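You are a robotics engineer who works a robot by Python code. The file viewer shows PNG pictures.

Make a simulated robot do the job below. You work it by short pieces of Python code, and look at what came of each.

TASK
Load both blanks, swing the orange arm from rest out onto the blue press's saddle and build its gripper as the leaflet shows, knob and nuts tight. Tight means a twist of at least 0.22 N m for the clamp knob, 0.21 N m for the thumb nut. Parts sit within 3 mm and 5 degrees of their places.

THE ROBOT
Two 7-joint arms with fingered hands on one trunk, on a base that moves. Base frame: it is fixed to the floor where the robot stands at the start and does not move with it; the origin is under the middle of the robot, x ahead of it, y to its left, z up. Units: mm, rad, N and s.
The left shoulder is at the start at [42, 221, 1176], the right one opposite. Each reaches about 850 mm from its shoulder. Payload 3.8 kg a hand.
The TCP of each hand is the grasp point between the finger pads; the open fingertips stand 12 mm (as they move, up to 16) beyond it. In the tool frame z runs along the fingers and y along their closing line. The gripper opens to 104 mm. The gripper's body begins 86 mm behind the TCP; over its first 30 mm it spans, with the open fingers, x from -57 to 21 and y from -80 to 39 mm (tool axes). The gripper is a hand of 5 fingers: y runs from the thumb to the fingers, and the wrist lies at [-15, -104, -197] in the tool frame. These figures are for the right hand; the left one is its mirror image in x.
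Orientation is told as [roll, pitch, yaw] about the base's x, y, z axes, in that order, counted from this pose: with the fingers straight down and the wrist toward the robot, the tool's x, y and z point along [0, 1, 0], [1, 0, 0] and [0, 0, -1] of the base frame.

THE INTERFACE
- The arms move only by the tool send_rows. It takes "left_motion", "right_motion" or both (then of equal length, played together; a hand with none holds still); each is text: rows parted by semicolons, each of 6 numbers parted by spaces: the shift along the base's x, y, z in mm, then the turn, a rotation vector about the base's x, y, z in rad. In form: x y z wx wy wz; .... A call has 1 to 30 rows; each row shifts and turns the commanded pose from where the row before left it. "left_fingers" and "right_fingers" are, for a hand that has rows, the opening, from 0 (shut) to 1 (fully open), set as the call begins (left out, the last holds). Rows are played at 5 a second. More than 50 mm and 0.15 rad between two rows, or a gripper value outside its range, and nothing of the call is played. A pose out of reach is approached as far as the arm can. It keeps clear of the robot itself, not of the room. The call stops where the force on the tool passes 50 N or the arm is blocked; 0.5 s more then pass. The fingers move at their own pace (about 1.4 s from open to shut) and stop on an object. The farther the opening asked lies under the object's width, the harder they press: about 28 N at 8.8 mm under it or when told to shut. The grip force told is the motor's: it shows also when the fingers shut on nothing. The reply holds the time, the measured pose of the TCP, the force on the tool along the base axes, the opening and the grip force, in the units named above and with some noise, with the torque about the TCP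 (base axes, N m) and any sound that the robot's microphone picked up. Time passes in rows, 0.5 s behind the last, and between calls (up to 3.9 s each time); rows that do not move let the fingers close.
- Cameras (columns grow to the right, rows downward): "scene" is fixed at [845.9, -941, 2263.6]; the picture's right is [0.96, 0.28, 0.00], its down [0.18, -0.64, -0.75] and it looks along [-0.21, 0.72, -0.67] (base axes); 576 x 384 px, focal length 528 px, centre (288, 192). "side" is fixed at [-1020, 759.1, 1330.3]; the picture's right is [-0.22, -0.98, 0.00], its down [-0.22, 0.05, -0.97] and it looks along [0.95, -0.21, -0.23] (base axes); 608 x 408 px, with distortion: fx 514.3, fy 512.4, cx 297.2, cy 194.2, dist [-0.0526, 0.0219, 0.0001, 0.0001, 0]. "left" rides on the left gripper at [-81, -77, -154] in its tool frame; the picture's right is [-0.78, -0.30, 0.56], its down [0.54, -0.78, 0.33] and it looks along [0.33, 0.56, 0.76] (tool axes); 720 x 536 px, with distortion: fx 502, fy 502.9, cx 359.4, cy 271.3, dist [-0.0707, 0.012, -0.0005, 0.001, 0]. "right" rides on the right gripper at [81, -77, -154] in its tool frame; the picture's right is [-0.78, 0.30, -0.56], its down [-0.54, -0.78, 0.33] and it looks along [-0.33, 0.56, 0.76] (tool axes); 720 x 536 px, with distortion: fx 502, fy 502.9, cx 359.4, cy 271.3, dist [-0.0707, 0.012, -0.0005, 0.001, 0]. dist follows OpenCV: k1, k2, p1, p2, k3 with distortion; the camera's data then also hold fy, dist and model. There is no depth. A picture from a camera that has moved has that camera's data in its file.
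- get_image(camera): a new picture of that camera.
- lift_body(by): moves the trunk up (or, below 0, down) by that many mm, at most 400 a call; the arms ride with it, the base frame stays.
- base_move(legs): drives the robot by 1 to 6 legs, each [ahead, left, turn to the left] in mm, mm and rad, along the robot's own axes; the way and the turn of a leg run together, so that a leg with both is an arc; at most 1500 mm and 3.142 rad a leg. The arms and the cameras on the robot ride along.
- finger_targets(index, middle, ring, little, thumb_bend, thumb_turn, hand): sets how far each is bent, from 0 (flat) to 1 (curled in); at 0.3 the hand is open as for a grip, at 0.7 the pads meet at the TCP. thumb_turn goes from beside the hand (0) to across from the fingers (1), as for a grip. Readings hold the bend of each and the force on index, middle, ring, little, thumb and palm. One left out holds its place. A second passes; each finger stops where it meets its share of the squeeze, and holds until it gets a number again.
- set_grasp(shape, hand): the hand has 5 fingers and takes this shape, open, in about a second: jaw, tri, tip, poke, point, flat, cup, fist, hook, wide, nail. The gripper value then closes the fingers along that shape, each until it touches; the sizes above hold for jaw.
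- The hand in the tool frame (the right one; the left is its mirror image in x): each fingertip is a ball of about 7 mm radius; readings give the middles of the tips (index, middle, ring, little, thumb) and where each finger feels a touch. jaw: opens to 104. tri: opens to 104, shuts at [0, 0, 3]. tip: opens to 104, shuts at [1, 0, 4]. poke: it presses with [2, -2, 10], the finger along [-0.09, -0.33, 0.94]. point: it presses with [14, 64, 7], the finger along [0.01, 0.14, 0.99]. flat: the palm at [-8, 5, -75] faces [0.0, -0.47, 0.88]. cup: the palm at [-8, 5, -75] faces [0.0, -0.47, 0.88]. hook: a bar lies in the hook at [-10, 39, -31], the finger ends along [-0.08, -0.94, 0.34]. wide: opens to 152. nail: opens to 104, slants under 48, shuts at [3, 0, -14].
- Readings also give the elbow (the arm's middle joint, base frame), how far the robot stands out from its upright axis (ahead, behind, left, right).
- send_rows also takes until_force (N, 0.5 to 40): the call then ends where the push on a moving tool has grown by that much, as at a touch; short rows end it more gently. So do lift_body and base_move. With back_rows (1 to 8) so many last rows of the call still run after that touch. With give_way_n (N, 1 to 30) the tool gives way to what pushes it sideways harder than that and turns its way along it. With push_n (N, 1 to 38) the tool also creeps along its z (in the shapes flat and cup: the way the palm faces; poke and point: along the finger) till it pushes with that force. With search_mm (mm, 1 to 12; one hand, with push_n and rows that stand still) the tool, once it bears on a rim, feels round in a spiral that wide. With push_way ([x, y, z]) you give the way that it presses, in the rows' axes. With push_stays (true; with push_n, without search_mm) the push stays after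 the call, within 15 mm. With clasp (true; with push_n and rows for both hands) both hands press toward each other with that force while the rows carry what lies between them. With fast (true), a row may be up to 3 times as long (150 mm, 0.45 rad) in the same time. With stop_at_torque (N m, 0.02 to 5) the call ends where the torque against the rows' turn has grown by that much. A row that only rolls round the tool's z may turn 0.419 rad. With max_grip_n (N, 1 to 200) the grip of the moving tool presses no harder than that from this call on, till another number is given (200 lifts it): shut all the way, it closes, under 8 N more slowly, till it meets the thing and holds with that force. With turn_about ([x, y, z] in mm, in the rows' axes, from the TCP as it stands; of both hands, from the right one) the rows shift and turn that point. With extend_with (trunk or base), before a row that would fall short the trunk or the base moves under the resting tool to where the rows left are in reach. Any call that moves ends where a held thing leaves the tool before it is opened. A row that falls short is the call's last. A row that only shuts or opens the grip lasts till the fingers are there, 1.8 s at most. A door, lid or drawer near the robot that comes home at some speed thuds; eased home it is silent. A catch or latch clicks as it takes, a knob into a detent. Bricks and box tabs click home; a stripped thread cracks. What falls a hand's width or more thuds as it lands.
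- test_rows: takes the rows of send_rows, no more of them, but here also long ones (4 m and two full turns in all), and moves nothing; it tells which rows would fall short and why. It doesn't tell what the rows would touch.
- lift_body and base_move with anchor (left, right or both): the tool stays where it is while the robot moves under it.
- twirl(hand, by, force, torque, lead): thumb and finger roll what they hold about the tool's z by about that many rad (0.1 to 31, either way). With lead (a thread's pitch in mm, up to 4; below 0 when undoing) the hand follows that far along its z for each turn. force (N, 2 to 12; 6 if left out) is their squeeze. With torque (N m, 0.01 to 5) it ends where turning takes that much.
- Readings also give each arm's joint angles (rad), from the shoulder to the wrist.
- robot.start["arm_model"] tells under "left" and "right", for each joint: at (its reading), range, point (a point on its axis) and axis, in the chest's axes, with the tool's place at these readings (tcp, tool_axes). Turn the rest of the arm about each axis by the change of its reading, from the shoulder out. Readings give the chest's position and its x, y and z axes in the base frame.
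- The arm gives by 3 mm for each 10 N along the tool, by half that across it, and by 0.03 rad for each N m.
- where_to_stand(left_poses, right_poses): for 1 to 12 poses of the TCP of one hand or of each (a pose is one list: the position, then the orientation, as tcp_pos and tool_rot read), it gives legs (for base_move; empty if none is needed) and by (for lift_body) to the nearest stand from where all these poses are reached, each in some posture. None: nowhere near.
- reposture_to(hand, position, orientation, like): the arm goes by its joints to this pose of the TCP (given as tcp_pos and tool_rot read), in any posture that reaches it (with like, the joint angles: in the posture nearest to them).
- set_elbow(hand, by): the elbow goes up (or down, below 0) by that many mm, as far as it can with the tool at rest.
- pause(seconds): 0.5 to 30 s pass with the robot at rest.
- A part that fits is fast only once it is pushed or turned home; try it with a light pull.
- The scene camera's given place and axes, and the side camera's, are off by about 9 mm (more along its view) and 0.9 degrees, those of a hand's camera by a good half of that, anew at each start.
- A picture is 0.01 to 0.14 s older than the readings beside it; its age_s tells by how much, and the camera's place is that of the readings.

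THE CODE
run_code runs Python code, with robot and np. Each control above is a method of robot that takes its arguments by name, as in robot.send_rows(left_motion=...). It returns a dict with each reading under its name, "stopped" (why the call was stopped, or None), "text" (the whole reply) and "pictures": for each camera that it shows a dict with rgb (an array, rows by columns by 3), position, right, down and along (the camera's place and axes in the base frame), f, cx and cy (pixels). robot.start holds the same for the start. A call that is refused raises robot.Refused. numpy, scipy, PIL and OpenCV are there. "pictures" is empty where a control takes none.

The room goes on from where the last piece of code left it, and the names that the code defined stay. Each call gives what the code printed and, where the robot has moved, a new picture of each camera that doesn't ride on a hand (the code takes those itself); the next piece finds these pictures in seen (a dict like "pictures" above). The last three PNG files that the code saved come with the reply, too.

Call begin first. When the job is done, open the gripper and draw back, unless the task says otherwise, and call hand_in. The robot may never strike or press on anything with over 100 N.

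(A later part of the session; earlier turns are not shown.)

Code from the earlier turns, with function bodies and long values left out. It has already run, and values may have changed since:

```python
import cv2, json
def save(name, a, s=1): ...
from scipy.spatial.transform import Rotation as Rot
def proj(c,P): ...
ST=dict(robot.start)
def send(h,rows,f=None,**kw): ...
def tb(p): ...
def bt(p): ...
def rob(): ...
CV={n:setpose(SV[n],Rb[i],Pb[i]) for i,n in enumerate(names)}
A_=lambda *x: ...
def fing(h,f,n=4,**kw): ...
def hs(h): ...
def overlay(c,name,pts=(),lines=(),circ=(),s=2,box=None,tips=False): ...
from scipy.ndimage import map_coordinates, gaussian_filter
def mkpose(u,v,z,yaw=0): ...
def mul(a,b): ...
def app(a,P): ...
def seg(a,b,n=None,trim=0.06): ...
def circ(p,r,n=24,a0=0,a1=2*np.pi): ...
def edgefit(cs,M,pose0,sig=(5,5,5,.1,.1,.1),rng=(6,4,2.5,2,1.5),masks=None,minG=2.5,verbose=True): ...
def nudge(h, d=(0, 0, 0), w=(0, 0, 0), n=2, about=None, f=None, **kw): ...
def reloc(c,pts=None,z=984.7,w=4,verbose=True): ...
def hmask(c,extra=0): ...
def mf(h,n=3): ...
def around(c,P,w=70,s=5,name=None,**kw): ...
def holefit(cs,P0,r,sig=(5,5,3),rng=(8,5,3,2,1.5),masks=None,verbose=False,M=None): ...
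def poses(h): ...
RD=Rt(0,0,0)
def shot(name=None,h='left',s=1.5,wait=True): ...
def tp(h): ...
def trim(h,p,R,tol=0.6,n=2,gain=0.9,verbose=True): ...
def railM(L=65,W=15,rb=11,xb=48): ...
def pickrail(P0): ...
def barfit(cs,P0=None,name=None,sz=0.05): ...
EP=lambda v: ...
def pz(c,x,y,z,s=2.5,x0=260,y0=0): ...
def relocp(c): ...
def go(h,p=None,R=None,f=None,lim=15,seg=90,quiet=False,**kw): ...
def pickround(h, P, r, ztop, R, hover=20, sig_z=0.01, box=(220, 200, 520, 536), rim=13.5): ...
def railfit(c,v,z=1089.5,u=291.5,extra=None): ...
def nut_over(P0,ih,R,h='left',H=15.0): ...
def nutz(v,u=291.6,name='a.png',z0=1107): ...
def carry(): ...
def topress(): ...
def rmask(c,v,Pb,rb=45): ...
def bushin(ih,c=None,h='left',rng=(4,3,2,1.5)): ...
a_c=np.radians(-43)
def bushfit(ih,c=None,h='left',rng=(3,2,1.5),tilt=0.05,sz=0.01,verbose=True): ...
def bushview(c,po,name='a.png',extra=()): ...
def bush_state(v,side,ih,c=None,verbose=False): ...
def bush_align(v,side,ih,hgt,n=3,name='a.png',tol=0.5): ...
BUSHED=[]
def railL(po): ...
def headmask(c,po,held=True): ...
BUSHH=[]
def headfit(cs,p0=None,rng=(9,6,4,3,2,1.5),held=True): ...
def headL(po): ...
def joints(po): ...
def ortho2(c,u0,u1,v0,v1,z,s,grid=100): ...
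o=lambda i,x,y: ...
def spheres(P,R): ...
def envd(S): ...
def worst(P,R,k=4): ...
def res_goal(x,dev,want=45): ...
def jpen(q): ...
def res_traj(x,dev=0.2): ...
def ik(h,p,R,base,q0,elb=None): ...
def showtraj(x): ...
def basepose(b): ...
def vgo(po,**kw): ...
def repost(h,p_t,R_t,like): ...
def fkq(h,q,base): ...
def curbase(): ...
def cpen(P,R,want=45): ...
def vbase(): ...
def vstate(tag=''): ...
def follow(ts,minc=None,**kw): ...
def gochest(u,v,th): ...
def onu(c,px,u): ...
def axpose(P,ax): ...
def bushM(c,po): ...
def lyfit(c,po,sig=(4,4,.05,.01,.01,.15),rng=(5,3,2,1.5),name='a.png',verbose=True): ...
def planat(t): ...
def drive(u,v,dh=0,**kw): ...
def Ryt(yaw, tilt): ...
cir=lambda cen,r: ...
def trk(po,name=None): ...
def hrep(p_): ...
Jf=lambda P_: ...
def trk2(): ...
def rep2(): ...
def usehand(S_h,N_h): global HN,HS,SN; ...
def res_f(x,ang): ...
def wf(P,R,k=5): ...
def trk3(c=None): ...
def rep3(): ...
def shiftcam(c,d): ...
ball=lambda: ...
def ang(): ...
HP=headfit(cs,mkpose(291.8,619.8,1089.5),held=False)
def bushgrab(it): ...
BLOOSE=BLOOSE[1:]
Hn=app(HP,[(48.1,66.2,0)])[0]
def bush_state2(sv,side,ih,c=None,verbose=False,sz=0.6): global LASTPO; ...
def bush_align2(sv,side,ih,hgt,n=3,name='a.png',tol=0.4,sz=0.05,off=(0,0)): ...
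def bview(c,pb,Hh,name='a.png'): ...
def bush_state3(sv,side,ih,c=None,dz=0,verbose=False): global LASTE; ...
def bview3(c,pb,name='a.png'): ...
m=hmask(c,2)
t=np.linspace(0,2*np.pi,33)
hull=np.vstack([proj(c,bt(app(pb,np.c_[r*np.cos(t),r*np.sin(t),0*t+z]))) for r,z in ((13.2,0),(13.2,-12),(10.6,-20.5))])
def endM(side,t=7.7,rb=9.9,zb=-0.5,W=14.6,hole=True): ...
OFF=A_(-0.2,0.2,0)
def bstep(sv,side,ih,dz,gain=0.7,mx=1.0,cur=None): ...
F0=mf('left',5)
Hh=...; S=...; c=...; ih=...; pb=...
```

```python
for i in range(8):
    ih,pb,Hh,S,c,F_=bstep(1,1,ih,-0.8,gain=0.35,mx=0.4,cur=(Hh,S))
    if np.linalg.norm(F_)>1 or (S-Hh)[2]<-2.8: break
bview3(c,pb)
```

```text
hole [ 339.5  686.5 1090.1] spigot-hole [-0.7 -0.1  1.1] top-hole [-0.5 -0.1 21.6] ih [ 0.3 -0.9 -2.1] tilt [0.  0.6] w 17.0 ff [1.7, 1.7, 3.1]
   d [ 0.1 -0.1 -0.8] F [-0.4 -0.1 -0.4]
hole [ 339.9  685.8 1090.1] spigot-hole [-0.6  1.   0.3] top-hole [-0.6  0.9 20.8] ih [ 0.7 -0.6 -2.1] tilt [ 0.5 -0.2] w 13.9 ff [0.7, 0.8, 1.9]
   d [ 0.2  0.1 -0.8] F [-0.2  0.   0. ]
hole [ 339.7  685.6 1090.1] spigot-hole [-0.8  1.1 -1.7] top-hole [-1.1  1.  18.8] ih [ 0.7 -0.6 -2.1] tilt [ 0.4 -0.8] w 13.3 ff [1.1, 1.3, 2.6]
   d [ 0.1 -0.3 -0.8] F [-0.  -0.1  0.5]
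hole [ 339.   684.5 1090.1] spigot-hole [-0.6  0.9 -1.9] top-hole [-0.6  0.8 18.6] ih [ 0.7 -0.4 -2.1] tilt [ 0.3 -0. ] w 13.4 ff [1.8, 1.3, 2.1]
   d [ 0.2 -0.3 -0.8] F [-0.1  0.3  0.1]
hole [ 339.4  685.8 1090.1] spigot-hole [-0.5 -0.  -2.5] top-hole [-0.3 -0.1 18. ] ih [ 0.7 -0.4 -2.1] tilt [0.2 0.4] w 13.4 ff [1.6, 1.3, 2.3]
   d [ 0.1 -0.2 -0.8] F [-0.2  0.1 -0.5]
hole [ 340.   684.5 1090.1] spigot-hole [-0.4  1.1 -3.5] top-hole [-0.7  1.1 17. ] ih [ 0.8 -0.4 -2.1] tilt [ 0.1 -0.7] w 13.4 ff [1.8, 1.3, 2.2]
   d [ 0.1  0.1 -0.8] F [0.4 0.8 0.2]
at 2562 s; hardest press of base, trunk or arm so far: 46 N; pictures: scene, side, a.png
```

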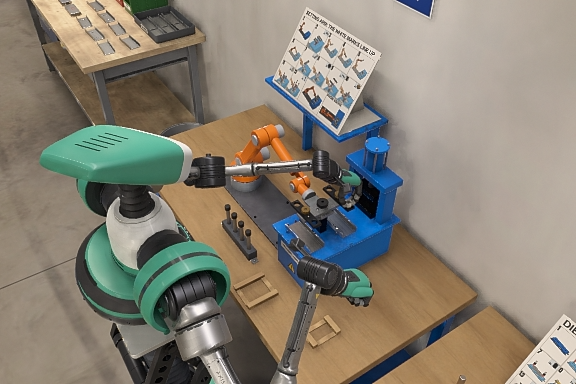

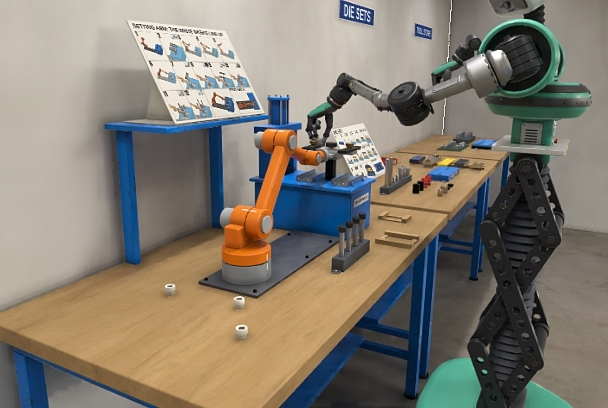

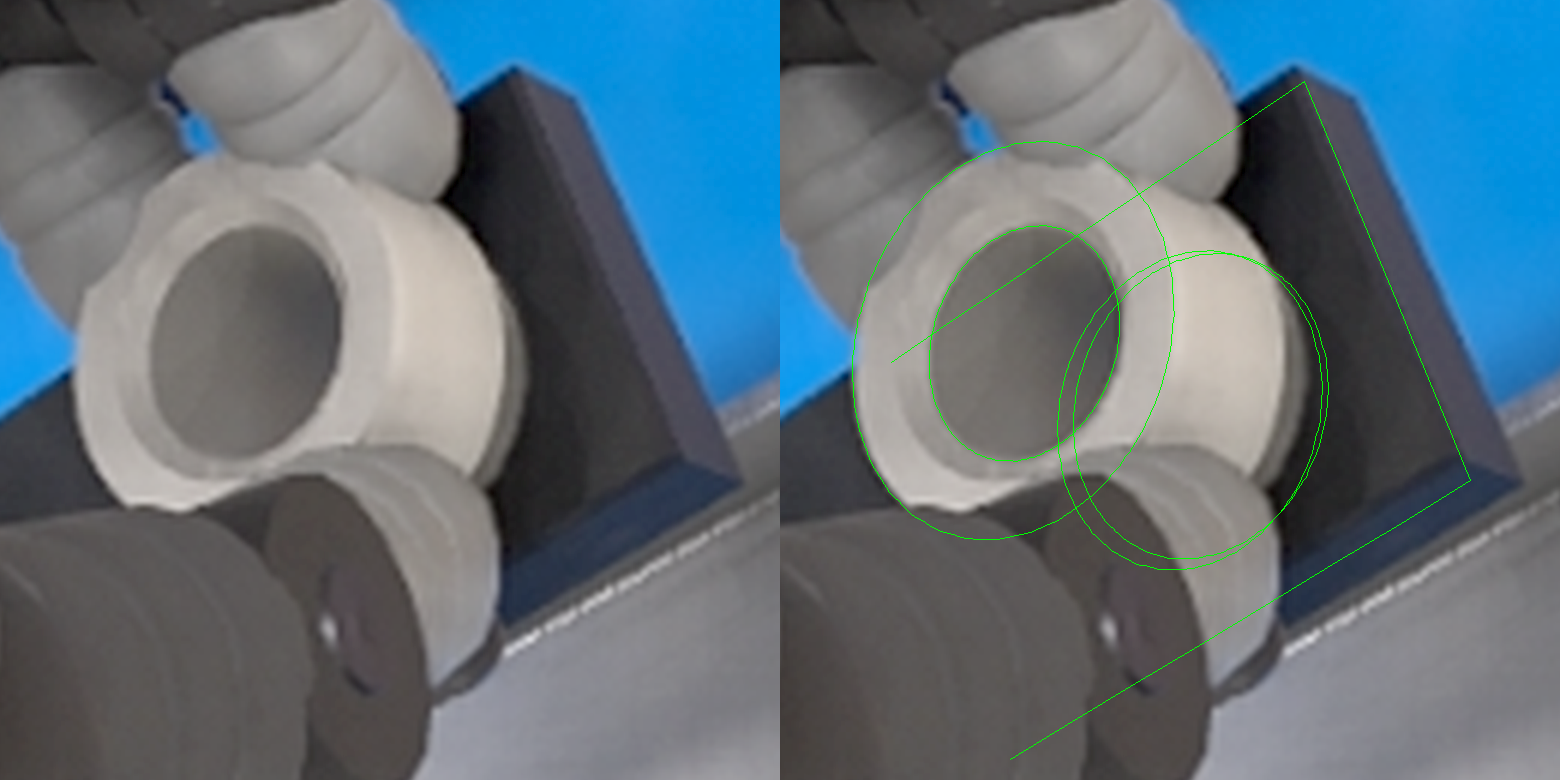

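```python
for i in range(2):
    r=send('left',[np.r_[0,0,-0.7,0,0,0]]+[np.zeros(6)]*3); F_=tb(ST['left_mean force'])-F0; print(F_.round(1),ST['left_finger forces'],ST['left_width'])
    if np.linalg.norm(F_)>1.2: break
r=fing('left',0.33,n=5); hs('left'); print(r['text'][-300:])
c=shot(); around(c,Hn+A_(0,0,10),80,6,'a.png',circ=[(Hn+A_(0,0,12),12.1)]);
```

```text
[-0.2 -0.1 -0.1] [1.7, 1.3, 0.0, 0.1, 2.5, 0.0] 13.4
[-0. -0.  0.] [1.7, 1.2, 0.1, 0.0, 2.4, 0.0] 13.4
left p [ 340.2  684.8 1104.1] F [ 0.3  0.8 -0.1] M [-0.01  0.01  0.  ] w 34.1 g 0.0 ff [0.0, 0.0, 0.0, 0.0, 0.0, 0.0] stop None
wn, up): [-444.0, 12.0]
robot x, y, heading: [299.6, -218.6, 0.847]
stands out: [712.0, 337.0, 318.0, 554.0]
chest position: [283.5, -238.4, 1373.3]
chest axes: [[0.6626, 0.749, -0.001], [-0.749, 0.6626, 0.0001], [0.0007, 0.0007, 1.0]]
hardest press of base, trunk or arm so far: 46 N
stops so far: 1
at 2566 s; hardest press of base, trunk or arm so far: 46 N; pictures: scene, side, a.png
```

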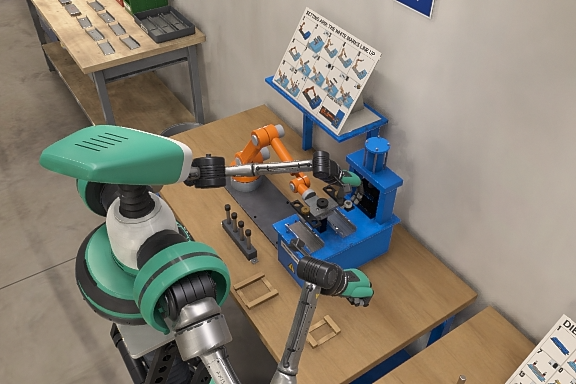

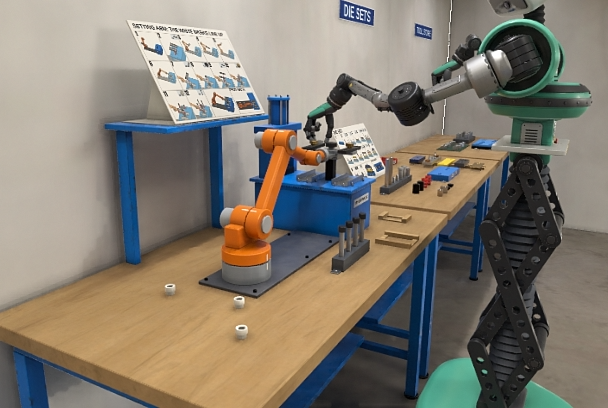

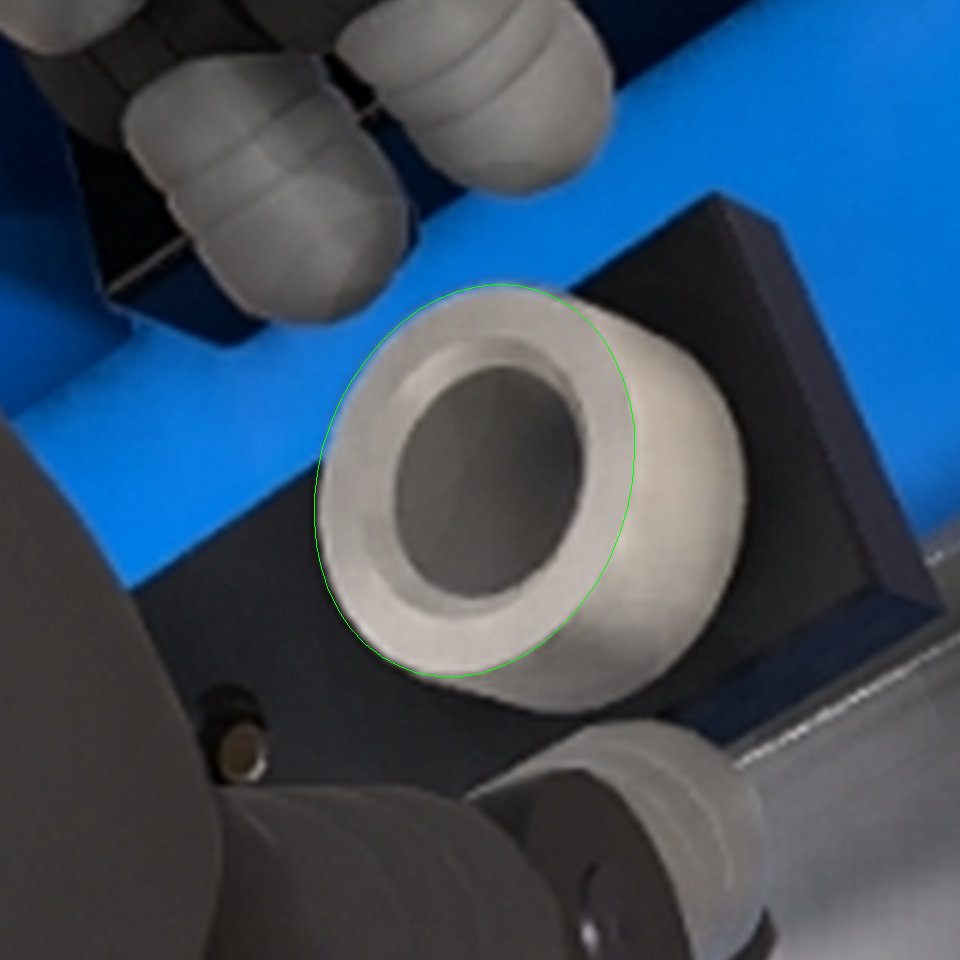

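```python
r=nudge('left',(0,0,24),n=4); r=nudge('left',(0,0,60),n=4); hs('left')
BUSHH.append((48.1,66.2)); BUSHED.append(Hn)
def headcheck(views=((250,570,1215),),name='a.png',p0=None):
    cs=[]
    for p in views:
        go('left',p,RD,step=20,quiet=True); cs.append(reloc(dict(shot()),verbose=False))
    po=headfit(cs,HP if p0 is None else p0,held=False); print(hrep(po), np.degrees(Rot.from_matrix(po[0]).as_euler('xyz')).round(2))
    overlay(cs[-1],name,s=2,lines=headL(po),circ=[(app(po,[(*b,12)])[0],12.1) for b in BUSHH],box=(260,60,720,536)); return po,cs
po,cs=headcheck()
save('b.png',CV['lf']['rgb'],2); save('c.png',CV['lf2']['rgb'],2)
```

```text
left p [ 340.6  684.1 1187.7] F [-0.5 -0.3  0.4] M [ 0.01  0.01 -0.01] w 34.1 g 0.1 ff [0.0, 0.0, 0.0, 0.1, 0.0, 0.0] stop None
fit pos [ 292.52  618.72 1089.  ] rpy(deg) [-0.08 -0.17  0.91] n 365 / 552 med 0.34
head [ 292.5  618.7 1089. ] pitch -0.2 W [ 152.3 1070.6] [-0.08 -0.17  0.91]
at 2572 s; hardest press of base, trunk or arm so far: 46 N; pictures: scene, side, a.png, b.png, c.png
```

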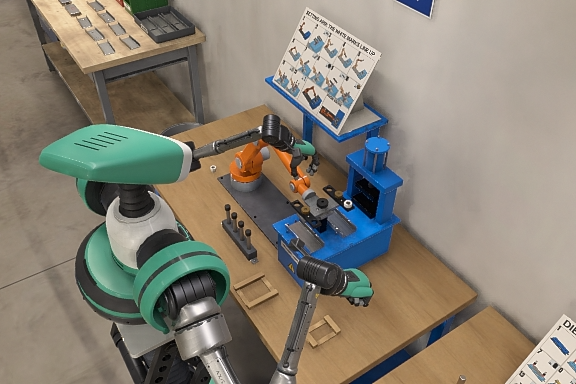

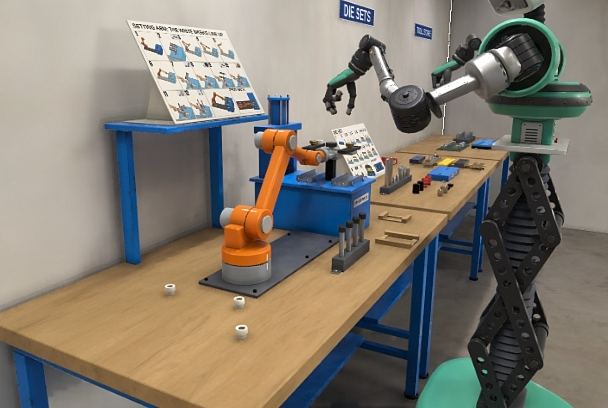

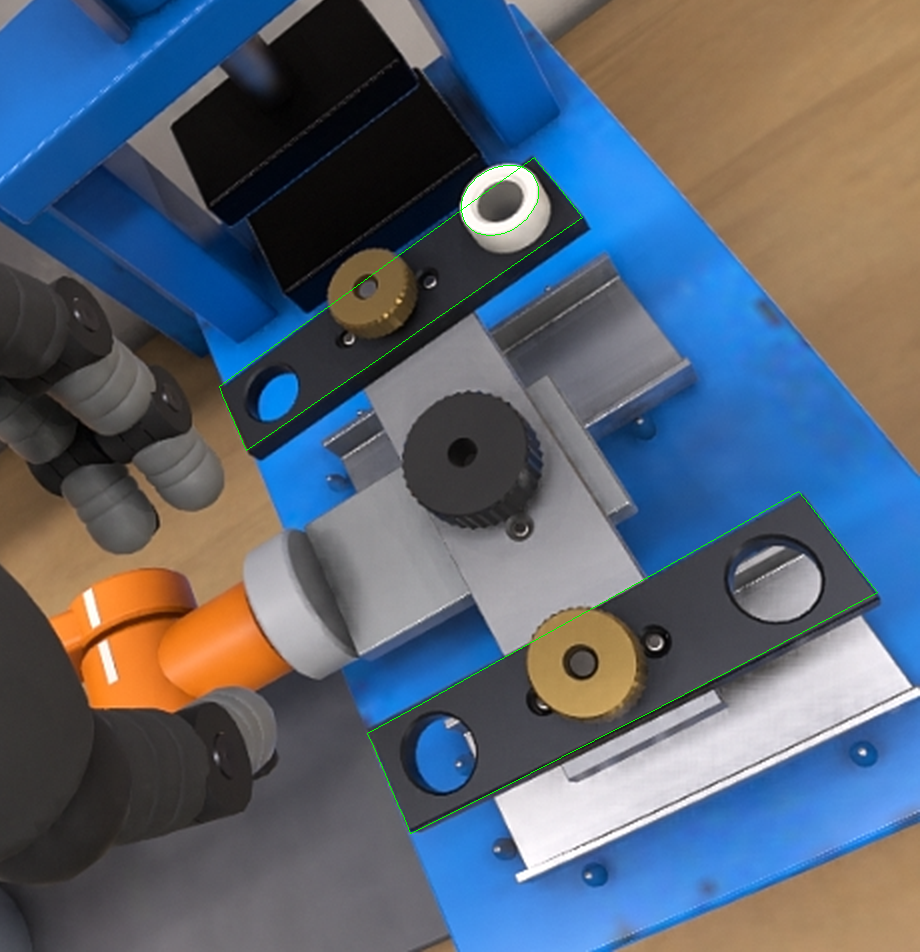

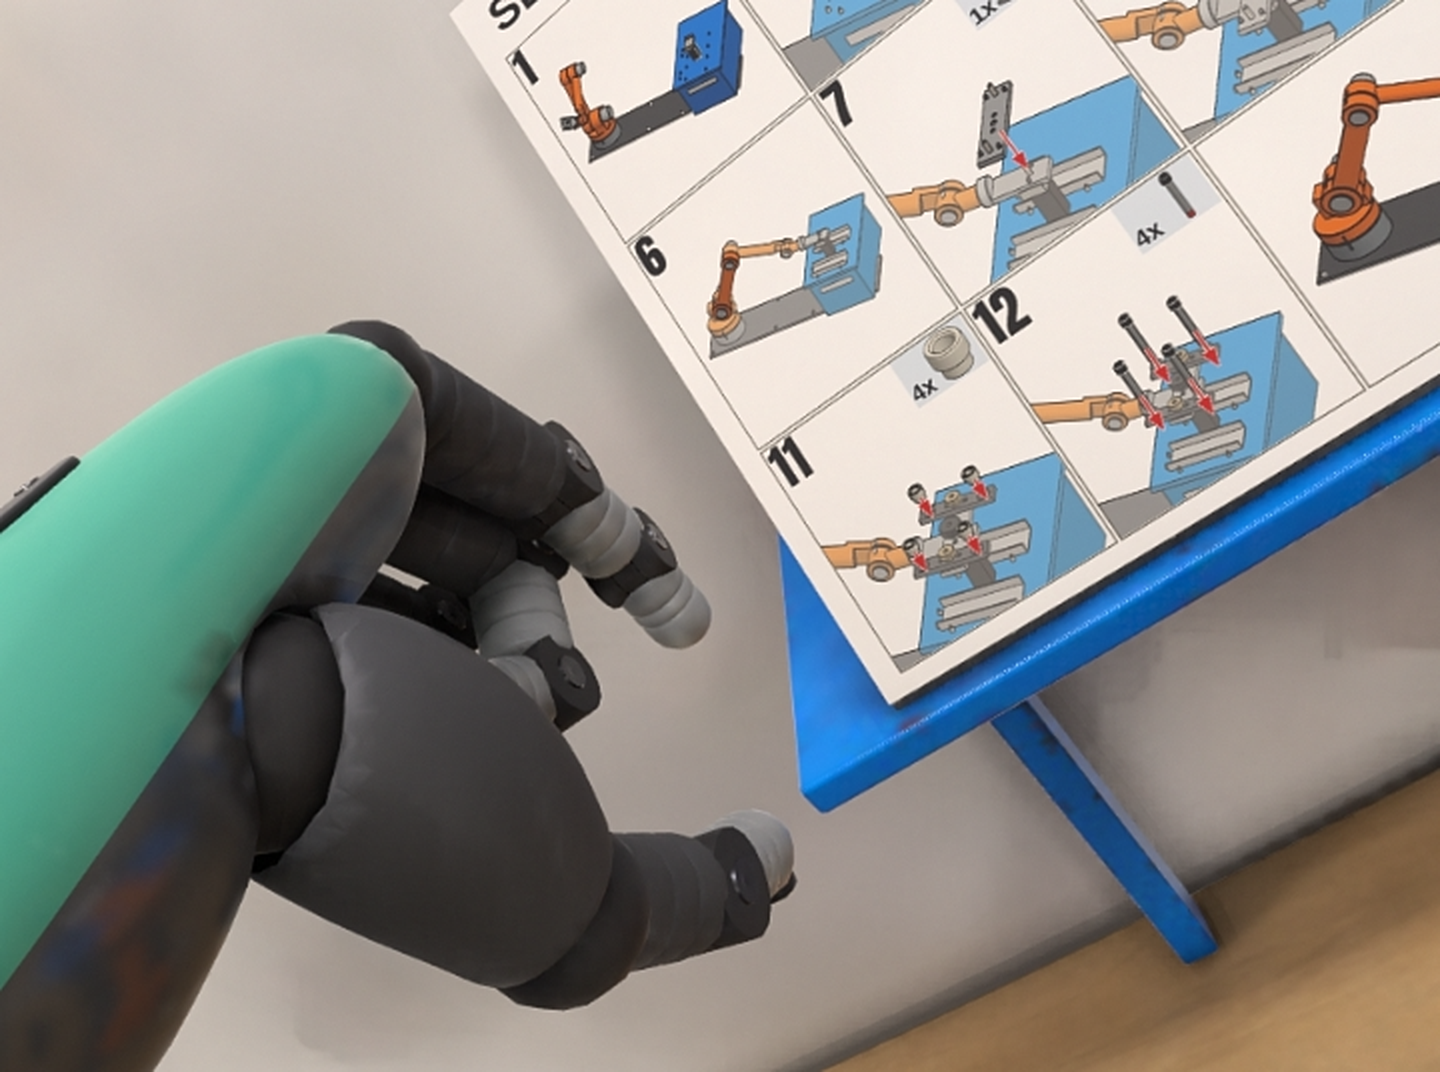

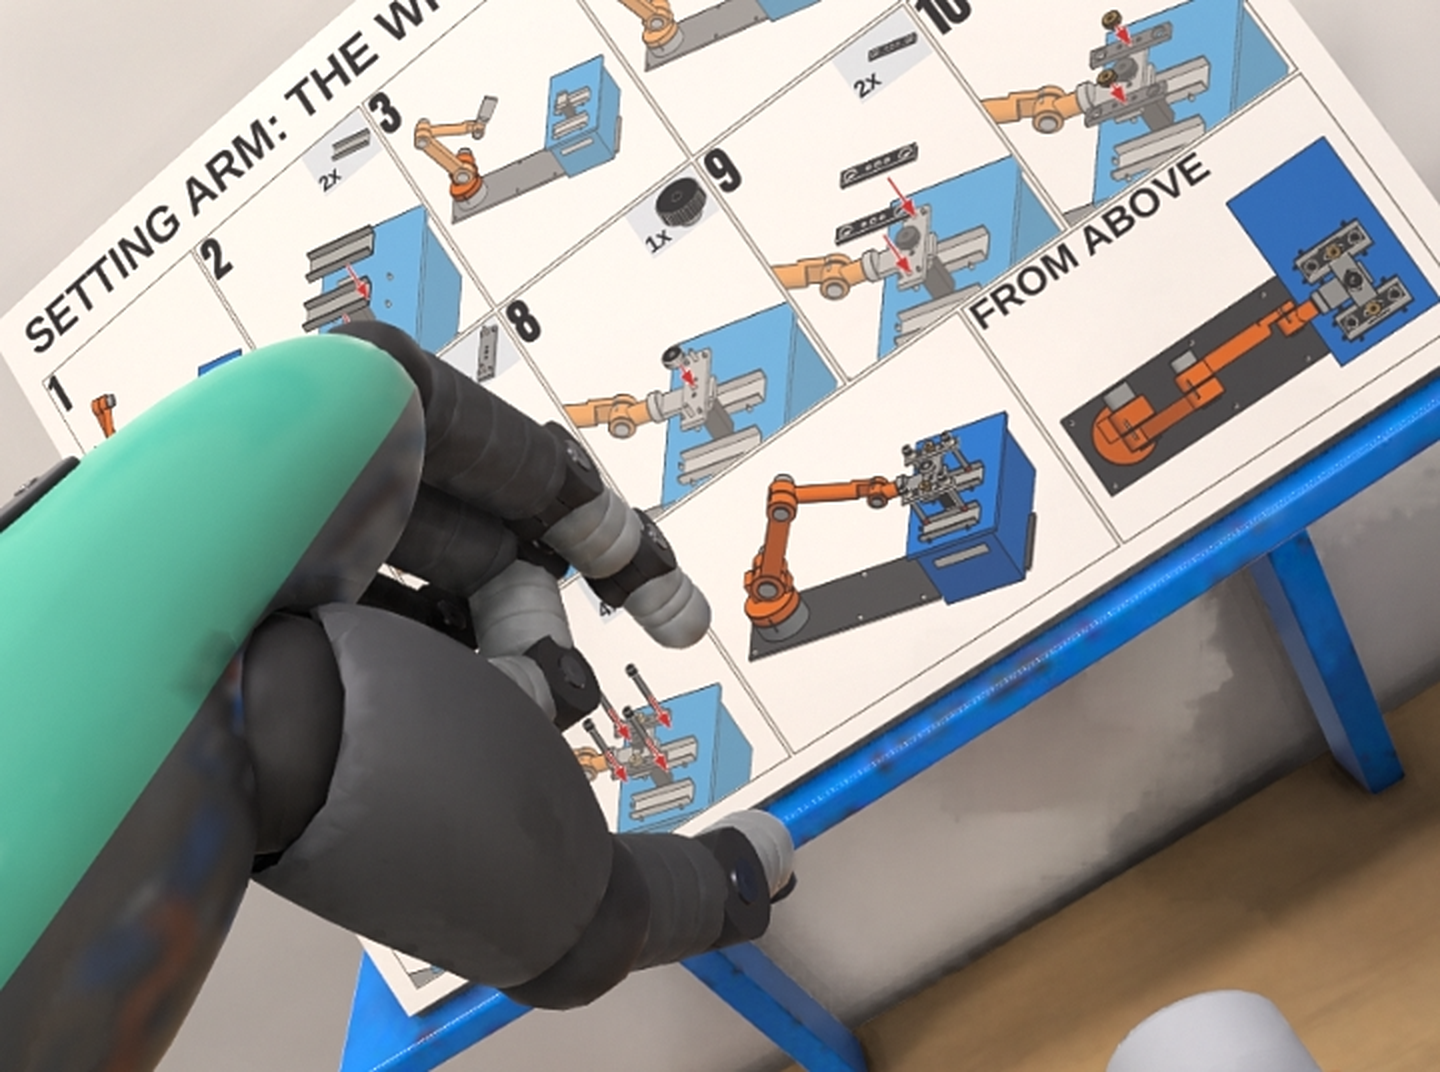

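```python
def toleft(u,v):
    go('left',(200,500,1240),RD,step=25,quiet=True); carry(); b=rob()[0]
    r=drive(b[0],10); assert not r['stopped']; r=drive(u,10); assert not r['stopped']
    if v>12: r=drive(u,v); assert not r['stopped']
    hs('left')
fing('left',0.45); toleft(-230,40)
B=BLOOSE[0]
go('left',(B[0],B[1]-15,980),RD,step=25); c=shot(); B=holefit([c],B,12.2,sig=(6,6,.01),rng=(6,4,2,1.5)); print(B)
go('left',B+A_(0,0,45),RD,step=15)
P,it=pickround('left',B,12.0,-1.2,RD,rim=12.5)
```

```text
drive (array([371.364,   9.655]), np.float64(-0.012338668851224366)) None
drive (array([-236.258,   10.005]), np.float64(0.01666133114877566)) None
drive (array([-223.972,   33.965]), np.float64(-0.001338668851224356)) None
left p [-472.5  450.  1239.8] F [ 0.8  0.6 -0.2] M [0.04 0.   0.  ] w 46.3 g 0.1 ff [0.0, 0.0, 0.0, 0.1, 0.0, 0.1] stop None
left at [-481.8  441.5  979.8] err 0.3 0.008 clear (253, 'cam-orange0') elb [-688.   67. 1206.] q [-0.03, 0.998, -0.421, 2.126, 0.408, -1.052, 0.81]
[-480.871  456.391  821.   ]
left at [-480.1  457.1  865.9] err 1.0 0.007 clear (171, 'wrist-box4') elb [-646.   75. 1157.] q [0.009, 0.782, -0.552, 1.775, 0.237, -0.84, 0.754]
[-481.4  455.9  821. ] [ -0.5   1.4 -20.5]
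left p [-481.2  456.2  819.5] F [-0.   0.4  0.6] M [0.02 0.01 0.01] w 46.3 g 0.1 ff [0.1, 0.1, 0.0, 0.0, 0.1, 0.1] stop None
[-481.1  455.5  821. ] in tool [-0.6 -0.8 -1.1]
at 2597 s; hardest press of base, trunk or arm so far: 46 N; pictures: scene, side, a.png
```

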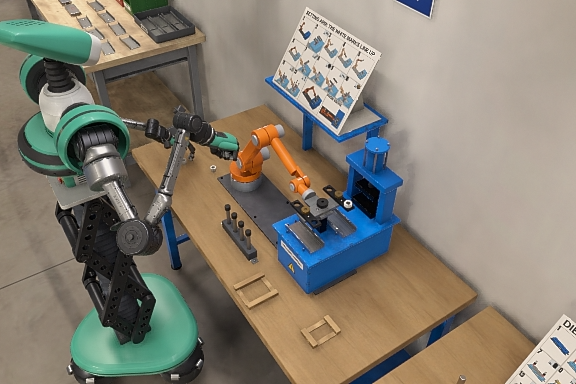

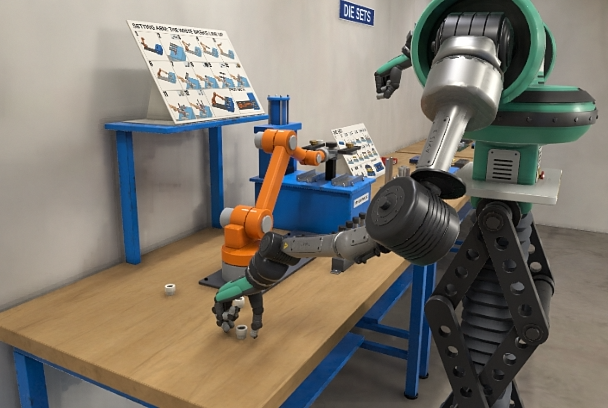

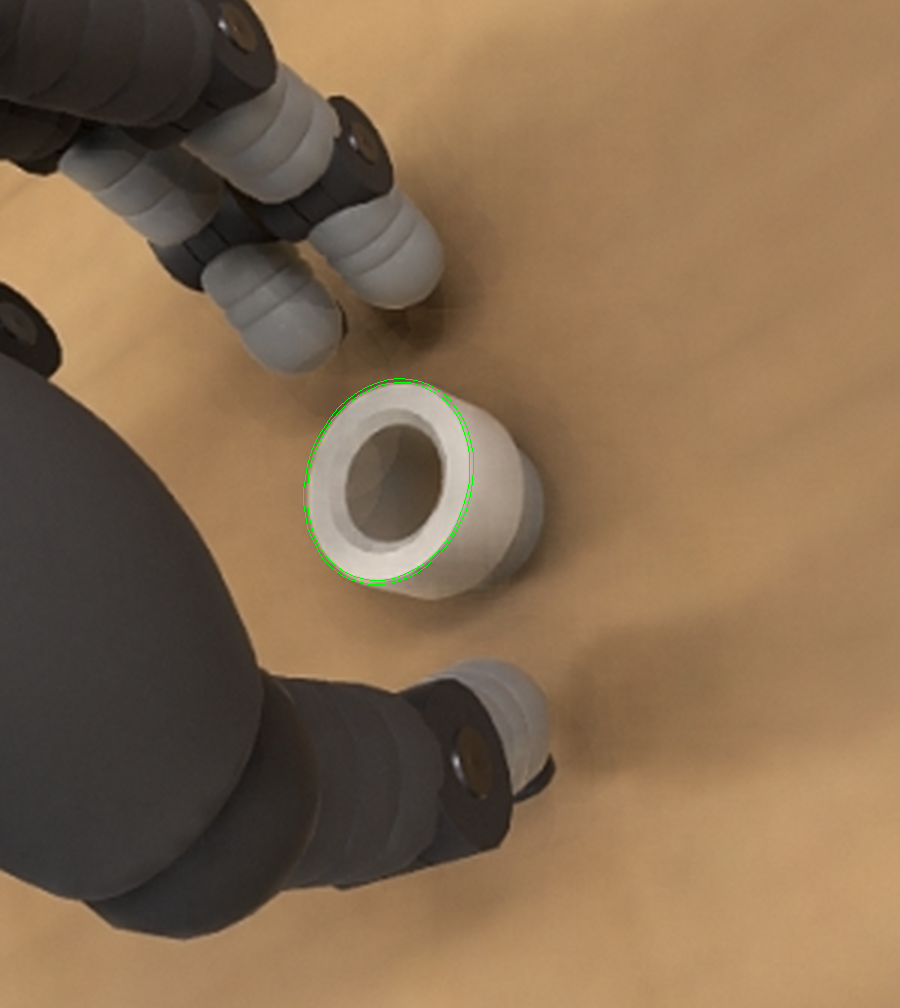

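```python
ih=bushgrab(it)
```

```text
[ 0.3  1.6 -1. ]
left p [-481.3  456.5  820. ] F [-1.1  0.2  0.1] M [ 0.05 -0.04  0.  ] w 17.5 g 3.3 ff [2.2, 1.4, 0.1, 0.1, 3.6, 0.1] stop None
[[-9.1, 16.2, 5.0], [9.0, 15.8, 4.0], [24.9, -7.0, -60.4], [36.1, -6.4, -66.1], [0.4, -18.6, 2.9]] [[-7.6, 10.4, 2.7], [6.0, 10.6, 3.4], None, None, [0.8, -12.4, 3.1]]
left p [-482.2  455.5  849.4] F [-0.8 -0.2 -0.7] M [-0.02 -0.01 -0.04] w 17.5 g 3.1 ff [2.2, 1.4, 0.0, 0.0, 3.5, 0.0] stop None
fit pos [-481.58  456.01  851.58] rpy(deg) [-1.78  1.48 -0.02] n 75 / 76 med 0.25
[-0.2   0.22 -1.88] [[-9.1, 16.2, 5.0], [9.0, 15.8, 4.0], [24.9, -7.0, -60.4], [36.1, -6.4, -66.1], [0.4, -18.6, 2.9]] [[-6.8, 10.7, 4.3], [6.3, 10.8, 3.6], None, None, [0.4, -12.5, 2.6]]
at 2604 s; hardest press of base, trunk or arm so far: 46 N; pictures: scene, side, a.png
```

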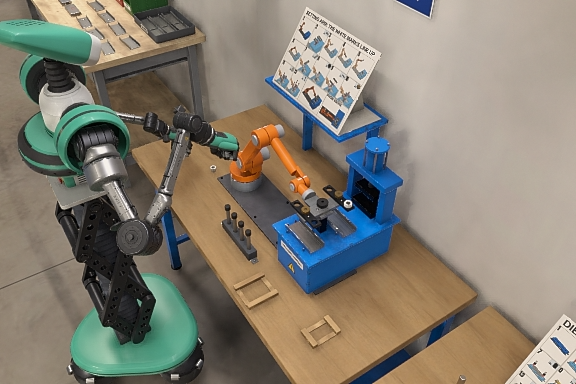

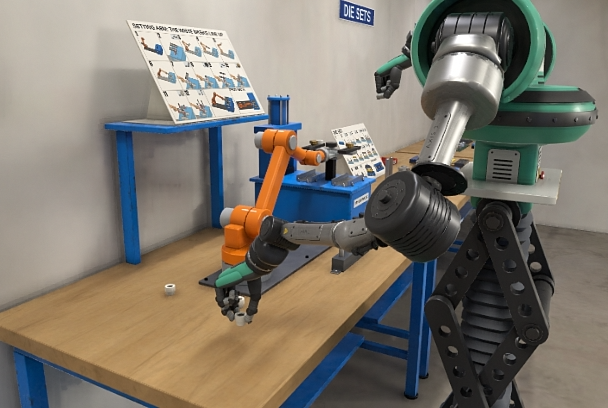

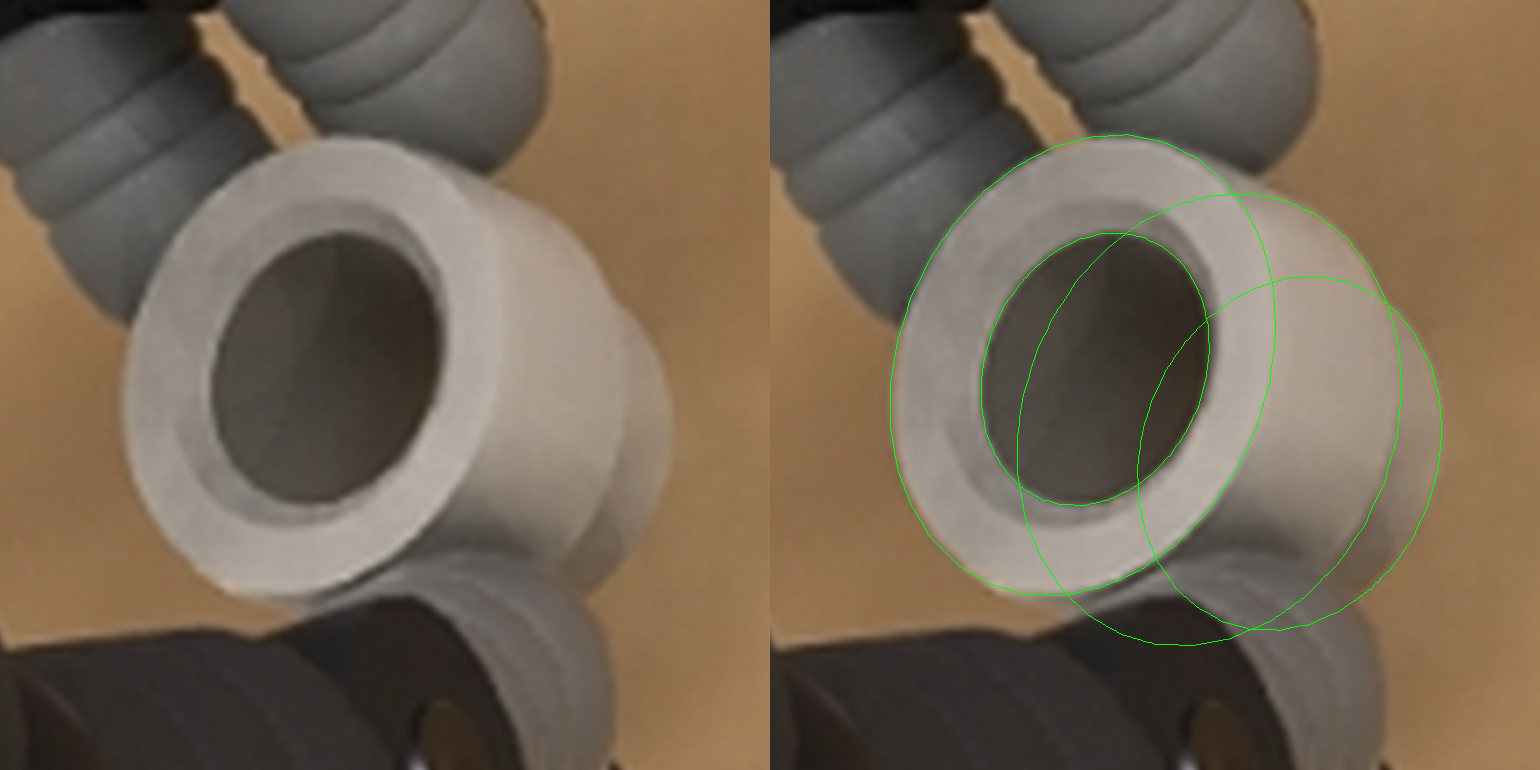

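```python
def gridfit(c,M,p0,m,R=4.0,st=0.25,cap=40):
    g=gaussian_filter(c['rgb'].astype('f4'),(0.6,0.6,0))
    P=app(p0,M[:,:3]); p=proj(c,bt(P)); t=proj(c,bt(P+0.1*M[:,3:]@p0[0].T))-p; t/=np.linalg.norm(t,axis=1,keepdims=True); n=np.c_[-t[:,1],t[:,0]]
    Ju=proj(c,bt(P+A_(1,0,0)))-p; Jv=proj(c,bt(P+A_(0,1,0)))-p
    a=np.arange(-R,R+1e-6,st); U,V=np.meshgrid(a,a); q=p[None,None]+U[...,None,None]*Ju+V[...,None,None]*Jv
    smp=lambda q:np.stack([map_coordinates(g[...,ch],[q[...,1],q[...,0]],order=1,mode='nearest') for ch in range(3)],-1)
    D=np.linalg.norm(smp(q+0.7*n)-smp(q-0.7*n),axis=-1); ok=m[np.clip(q[...,1].astype(int),0,535),np.clip(q[...,0].astype(int),0,719)]>0
    Sc=(np.sqrt(np.minimum(D,120))*ok).sum(-1)/(ok.sum(-1)+10)
    i,j=np.unravel_index(Sc.argmax(),Sc.shape); return p0[0],p0[1]+A_(U[i,j],V[i,j],0)
def bush_state3(sv,side,ih,c=None,dz=0,verbose=False):
    c=shot() if c is None else c
    ih,pb,c=bushfit(ih,c,verbose=False)
    m=hmask(c,2); t=np.linspace(0,2*np.pi,33)
    hull=np.vstack([proj(c,bt(app(pb,np.c_[r*np.cos(t),r*np.sin(t),0*t+z]))) for r,z in ((13.2,0),(13.2,-12),(10.6,-20.5))])
    cv2.fillConvexPoly(m,cv2.convexHull(hull.astype(np.int32)),0)
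    p0=mul(HP,mkpose(48.1*side,66.2*sv,dz)); M=endM(side)
    p0=gridfit(c,M,p0,m)
    po=edgefit([c],M,p0,sig=(1,1,.02,1e-4,1e-4,.005),rng=(1.5,1.5),masks=[m],verbose=verbose,minG=1.5)
    Hh=po[1]; S=app(pb,[(0,0,-20.5)])[0]
    print('hole',Hh.round(1),'spigot-hole',(S-Hh).round(1),'top-hole',(pb[1]-Hh).round(1),'ih',ih.round(1),'tilt',np.degrees(Rot.from_matrix(pb[0]).as_rotvec()[:2]).round(1),'w',ST['left_width'],'ff',[ST['left_finger forces'][i] for i in (0,1,4)])
    global LASTE; LASTE=(po,side)
    return ih,pb,Hh,S,c
def bush_hover(sv,side,ih):
    Hn=app(HP,[(48.1*side,66.2*sv,0)])[0]
    go('left',(Hn[0],min(Hn[1],600),1240),RD,step=25,quiet=True); go('left',Hn+A_(0,0,55),RD,step=15)
    ih,pb,Hh,S,c=bush_state3(sv,side,ih,verbose=True); bview3(c,pb,'b.png')
    w=-Rot.from_matrix(pb[0]).as_rotvec()*A_(1,1,0)*0.7; nudge('left',(0,0,0),w,n=2)
    for hgt in (10,4,3):
        ih,pb,Hh,S,c=bush_state3(sv,side,ih); e=Hh+OFF+A_(0,0,hgt)-S
        if hgt<5: e[:2]*=0.7
        r=nudge('left',e,n=max(2,int(np.linalg.norm(e)/5))); assert not r['stopped']
    ih,pb,Hh,S,c=bush_state3(sv,side,ih,verbose=True); bview3(c,pb)
    return ih,Hn,Hh,S
HP=(Rot.from_euler('xyz',np.radians([0,-0.6,0.95])).as_matrix(),A_(292.35,618.8,1089.15))
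BLOOSE=BLOOSE[1:]
carry(); topress()
ih,Hn,Hh,S=bush_hover(-1,1,ih)
```

```text
drive (array([-226.211,    9.737]), np.float64(-0.0003386688512243552)) None
drive (array([359.285,  17.435]), np.float64(0.010661331148775655)) None
drive (array([372.128,  34.056]), np.float64(0.004661331148775649)) None
left p [ 134.8  447.8 1241.2] F [ 0.  -0.8 -0.1] M [ 0.03 -0.02 -0.01] w 17.1 g 3.0 ff [2.4, 1.4, 0.0, 0.0, 3.2, 0.0] stop None
left at [ 338.4  552.6 1144.6] err 3.2 0.002 clear (190, 'wrist-orange4') elb [  71.  280. 1219.] q [0.929, 0.356, -0.915, 1.751, 0.44, -1.637, 0.916]
fit pos [ 341.34  552.87 1089.65] rpy(deg) [-0.   -0.6   0.54] n 76 / 86 med 0.20
hole [ 341.3  552.9 1089.7] spigot-hole [-2.  -0.7 37.3] top-hole [-1.6 -0.1 57.8] ih [-0.  -0.  -1.9] tilt [-1.7  1.3] w 17.1 ff [2.2, 1.2, 3.3]
hole [ 341.5  553.2 1089.7] spigot-hole [-2.1 -0.4 37.8] top-hole [-1.9 -0.1 58.3] ih [-0.1 -0.  -1.9] tilt [-0.7  0.6] w 17.1 ff [2.3, 1.2, 3.3]
hole [ 341.5  552.7 1089.7] spigot-hole [-0.8  1.7  9.3] top-hole [-0.7  2.  29.8] ih [-0.  -0.  -1.9] tilt [-0.7  0.3] w 17.1 ff [2.3, 1.3, 3.2]
hole [ 341.6  552.3 1089.7] spigot-hole [-0.6  0.9  5.1] top-hole [-0.4  1.1 25.5] ih [-0.1 -0.  -1.9] tilt [-0.7  0.7] w 17.1 ff [2.3, 1.3, 3.4]
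fit pos [ 341.31  551.53 1089.65] rpy(deg) [-0.   -0.6   0.62] n 47 / 86 med 0.21
hole [ 341.3  551.5 1089.7] spigot-hole [ 0.1 -0.   1.9] top-hole [ 0.3  0.2 22.4] ih [-0.1 -0.  -1.9] tilt [-0.8  0.6] w 17.1 ff [2.3, 1.3, 3.3]
at 2630 s; hardest press of base, trunk or arm so far: 46 N; pictures: scene, side, b.png, a.png
```

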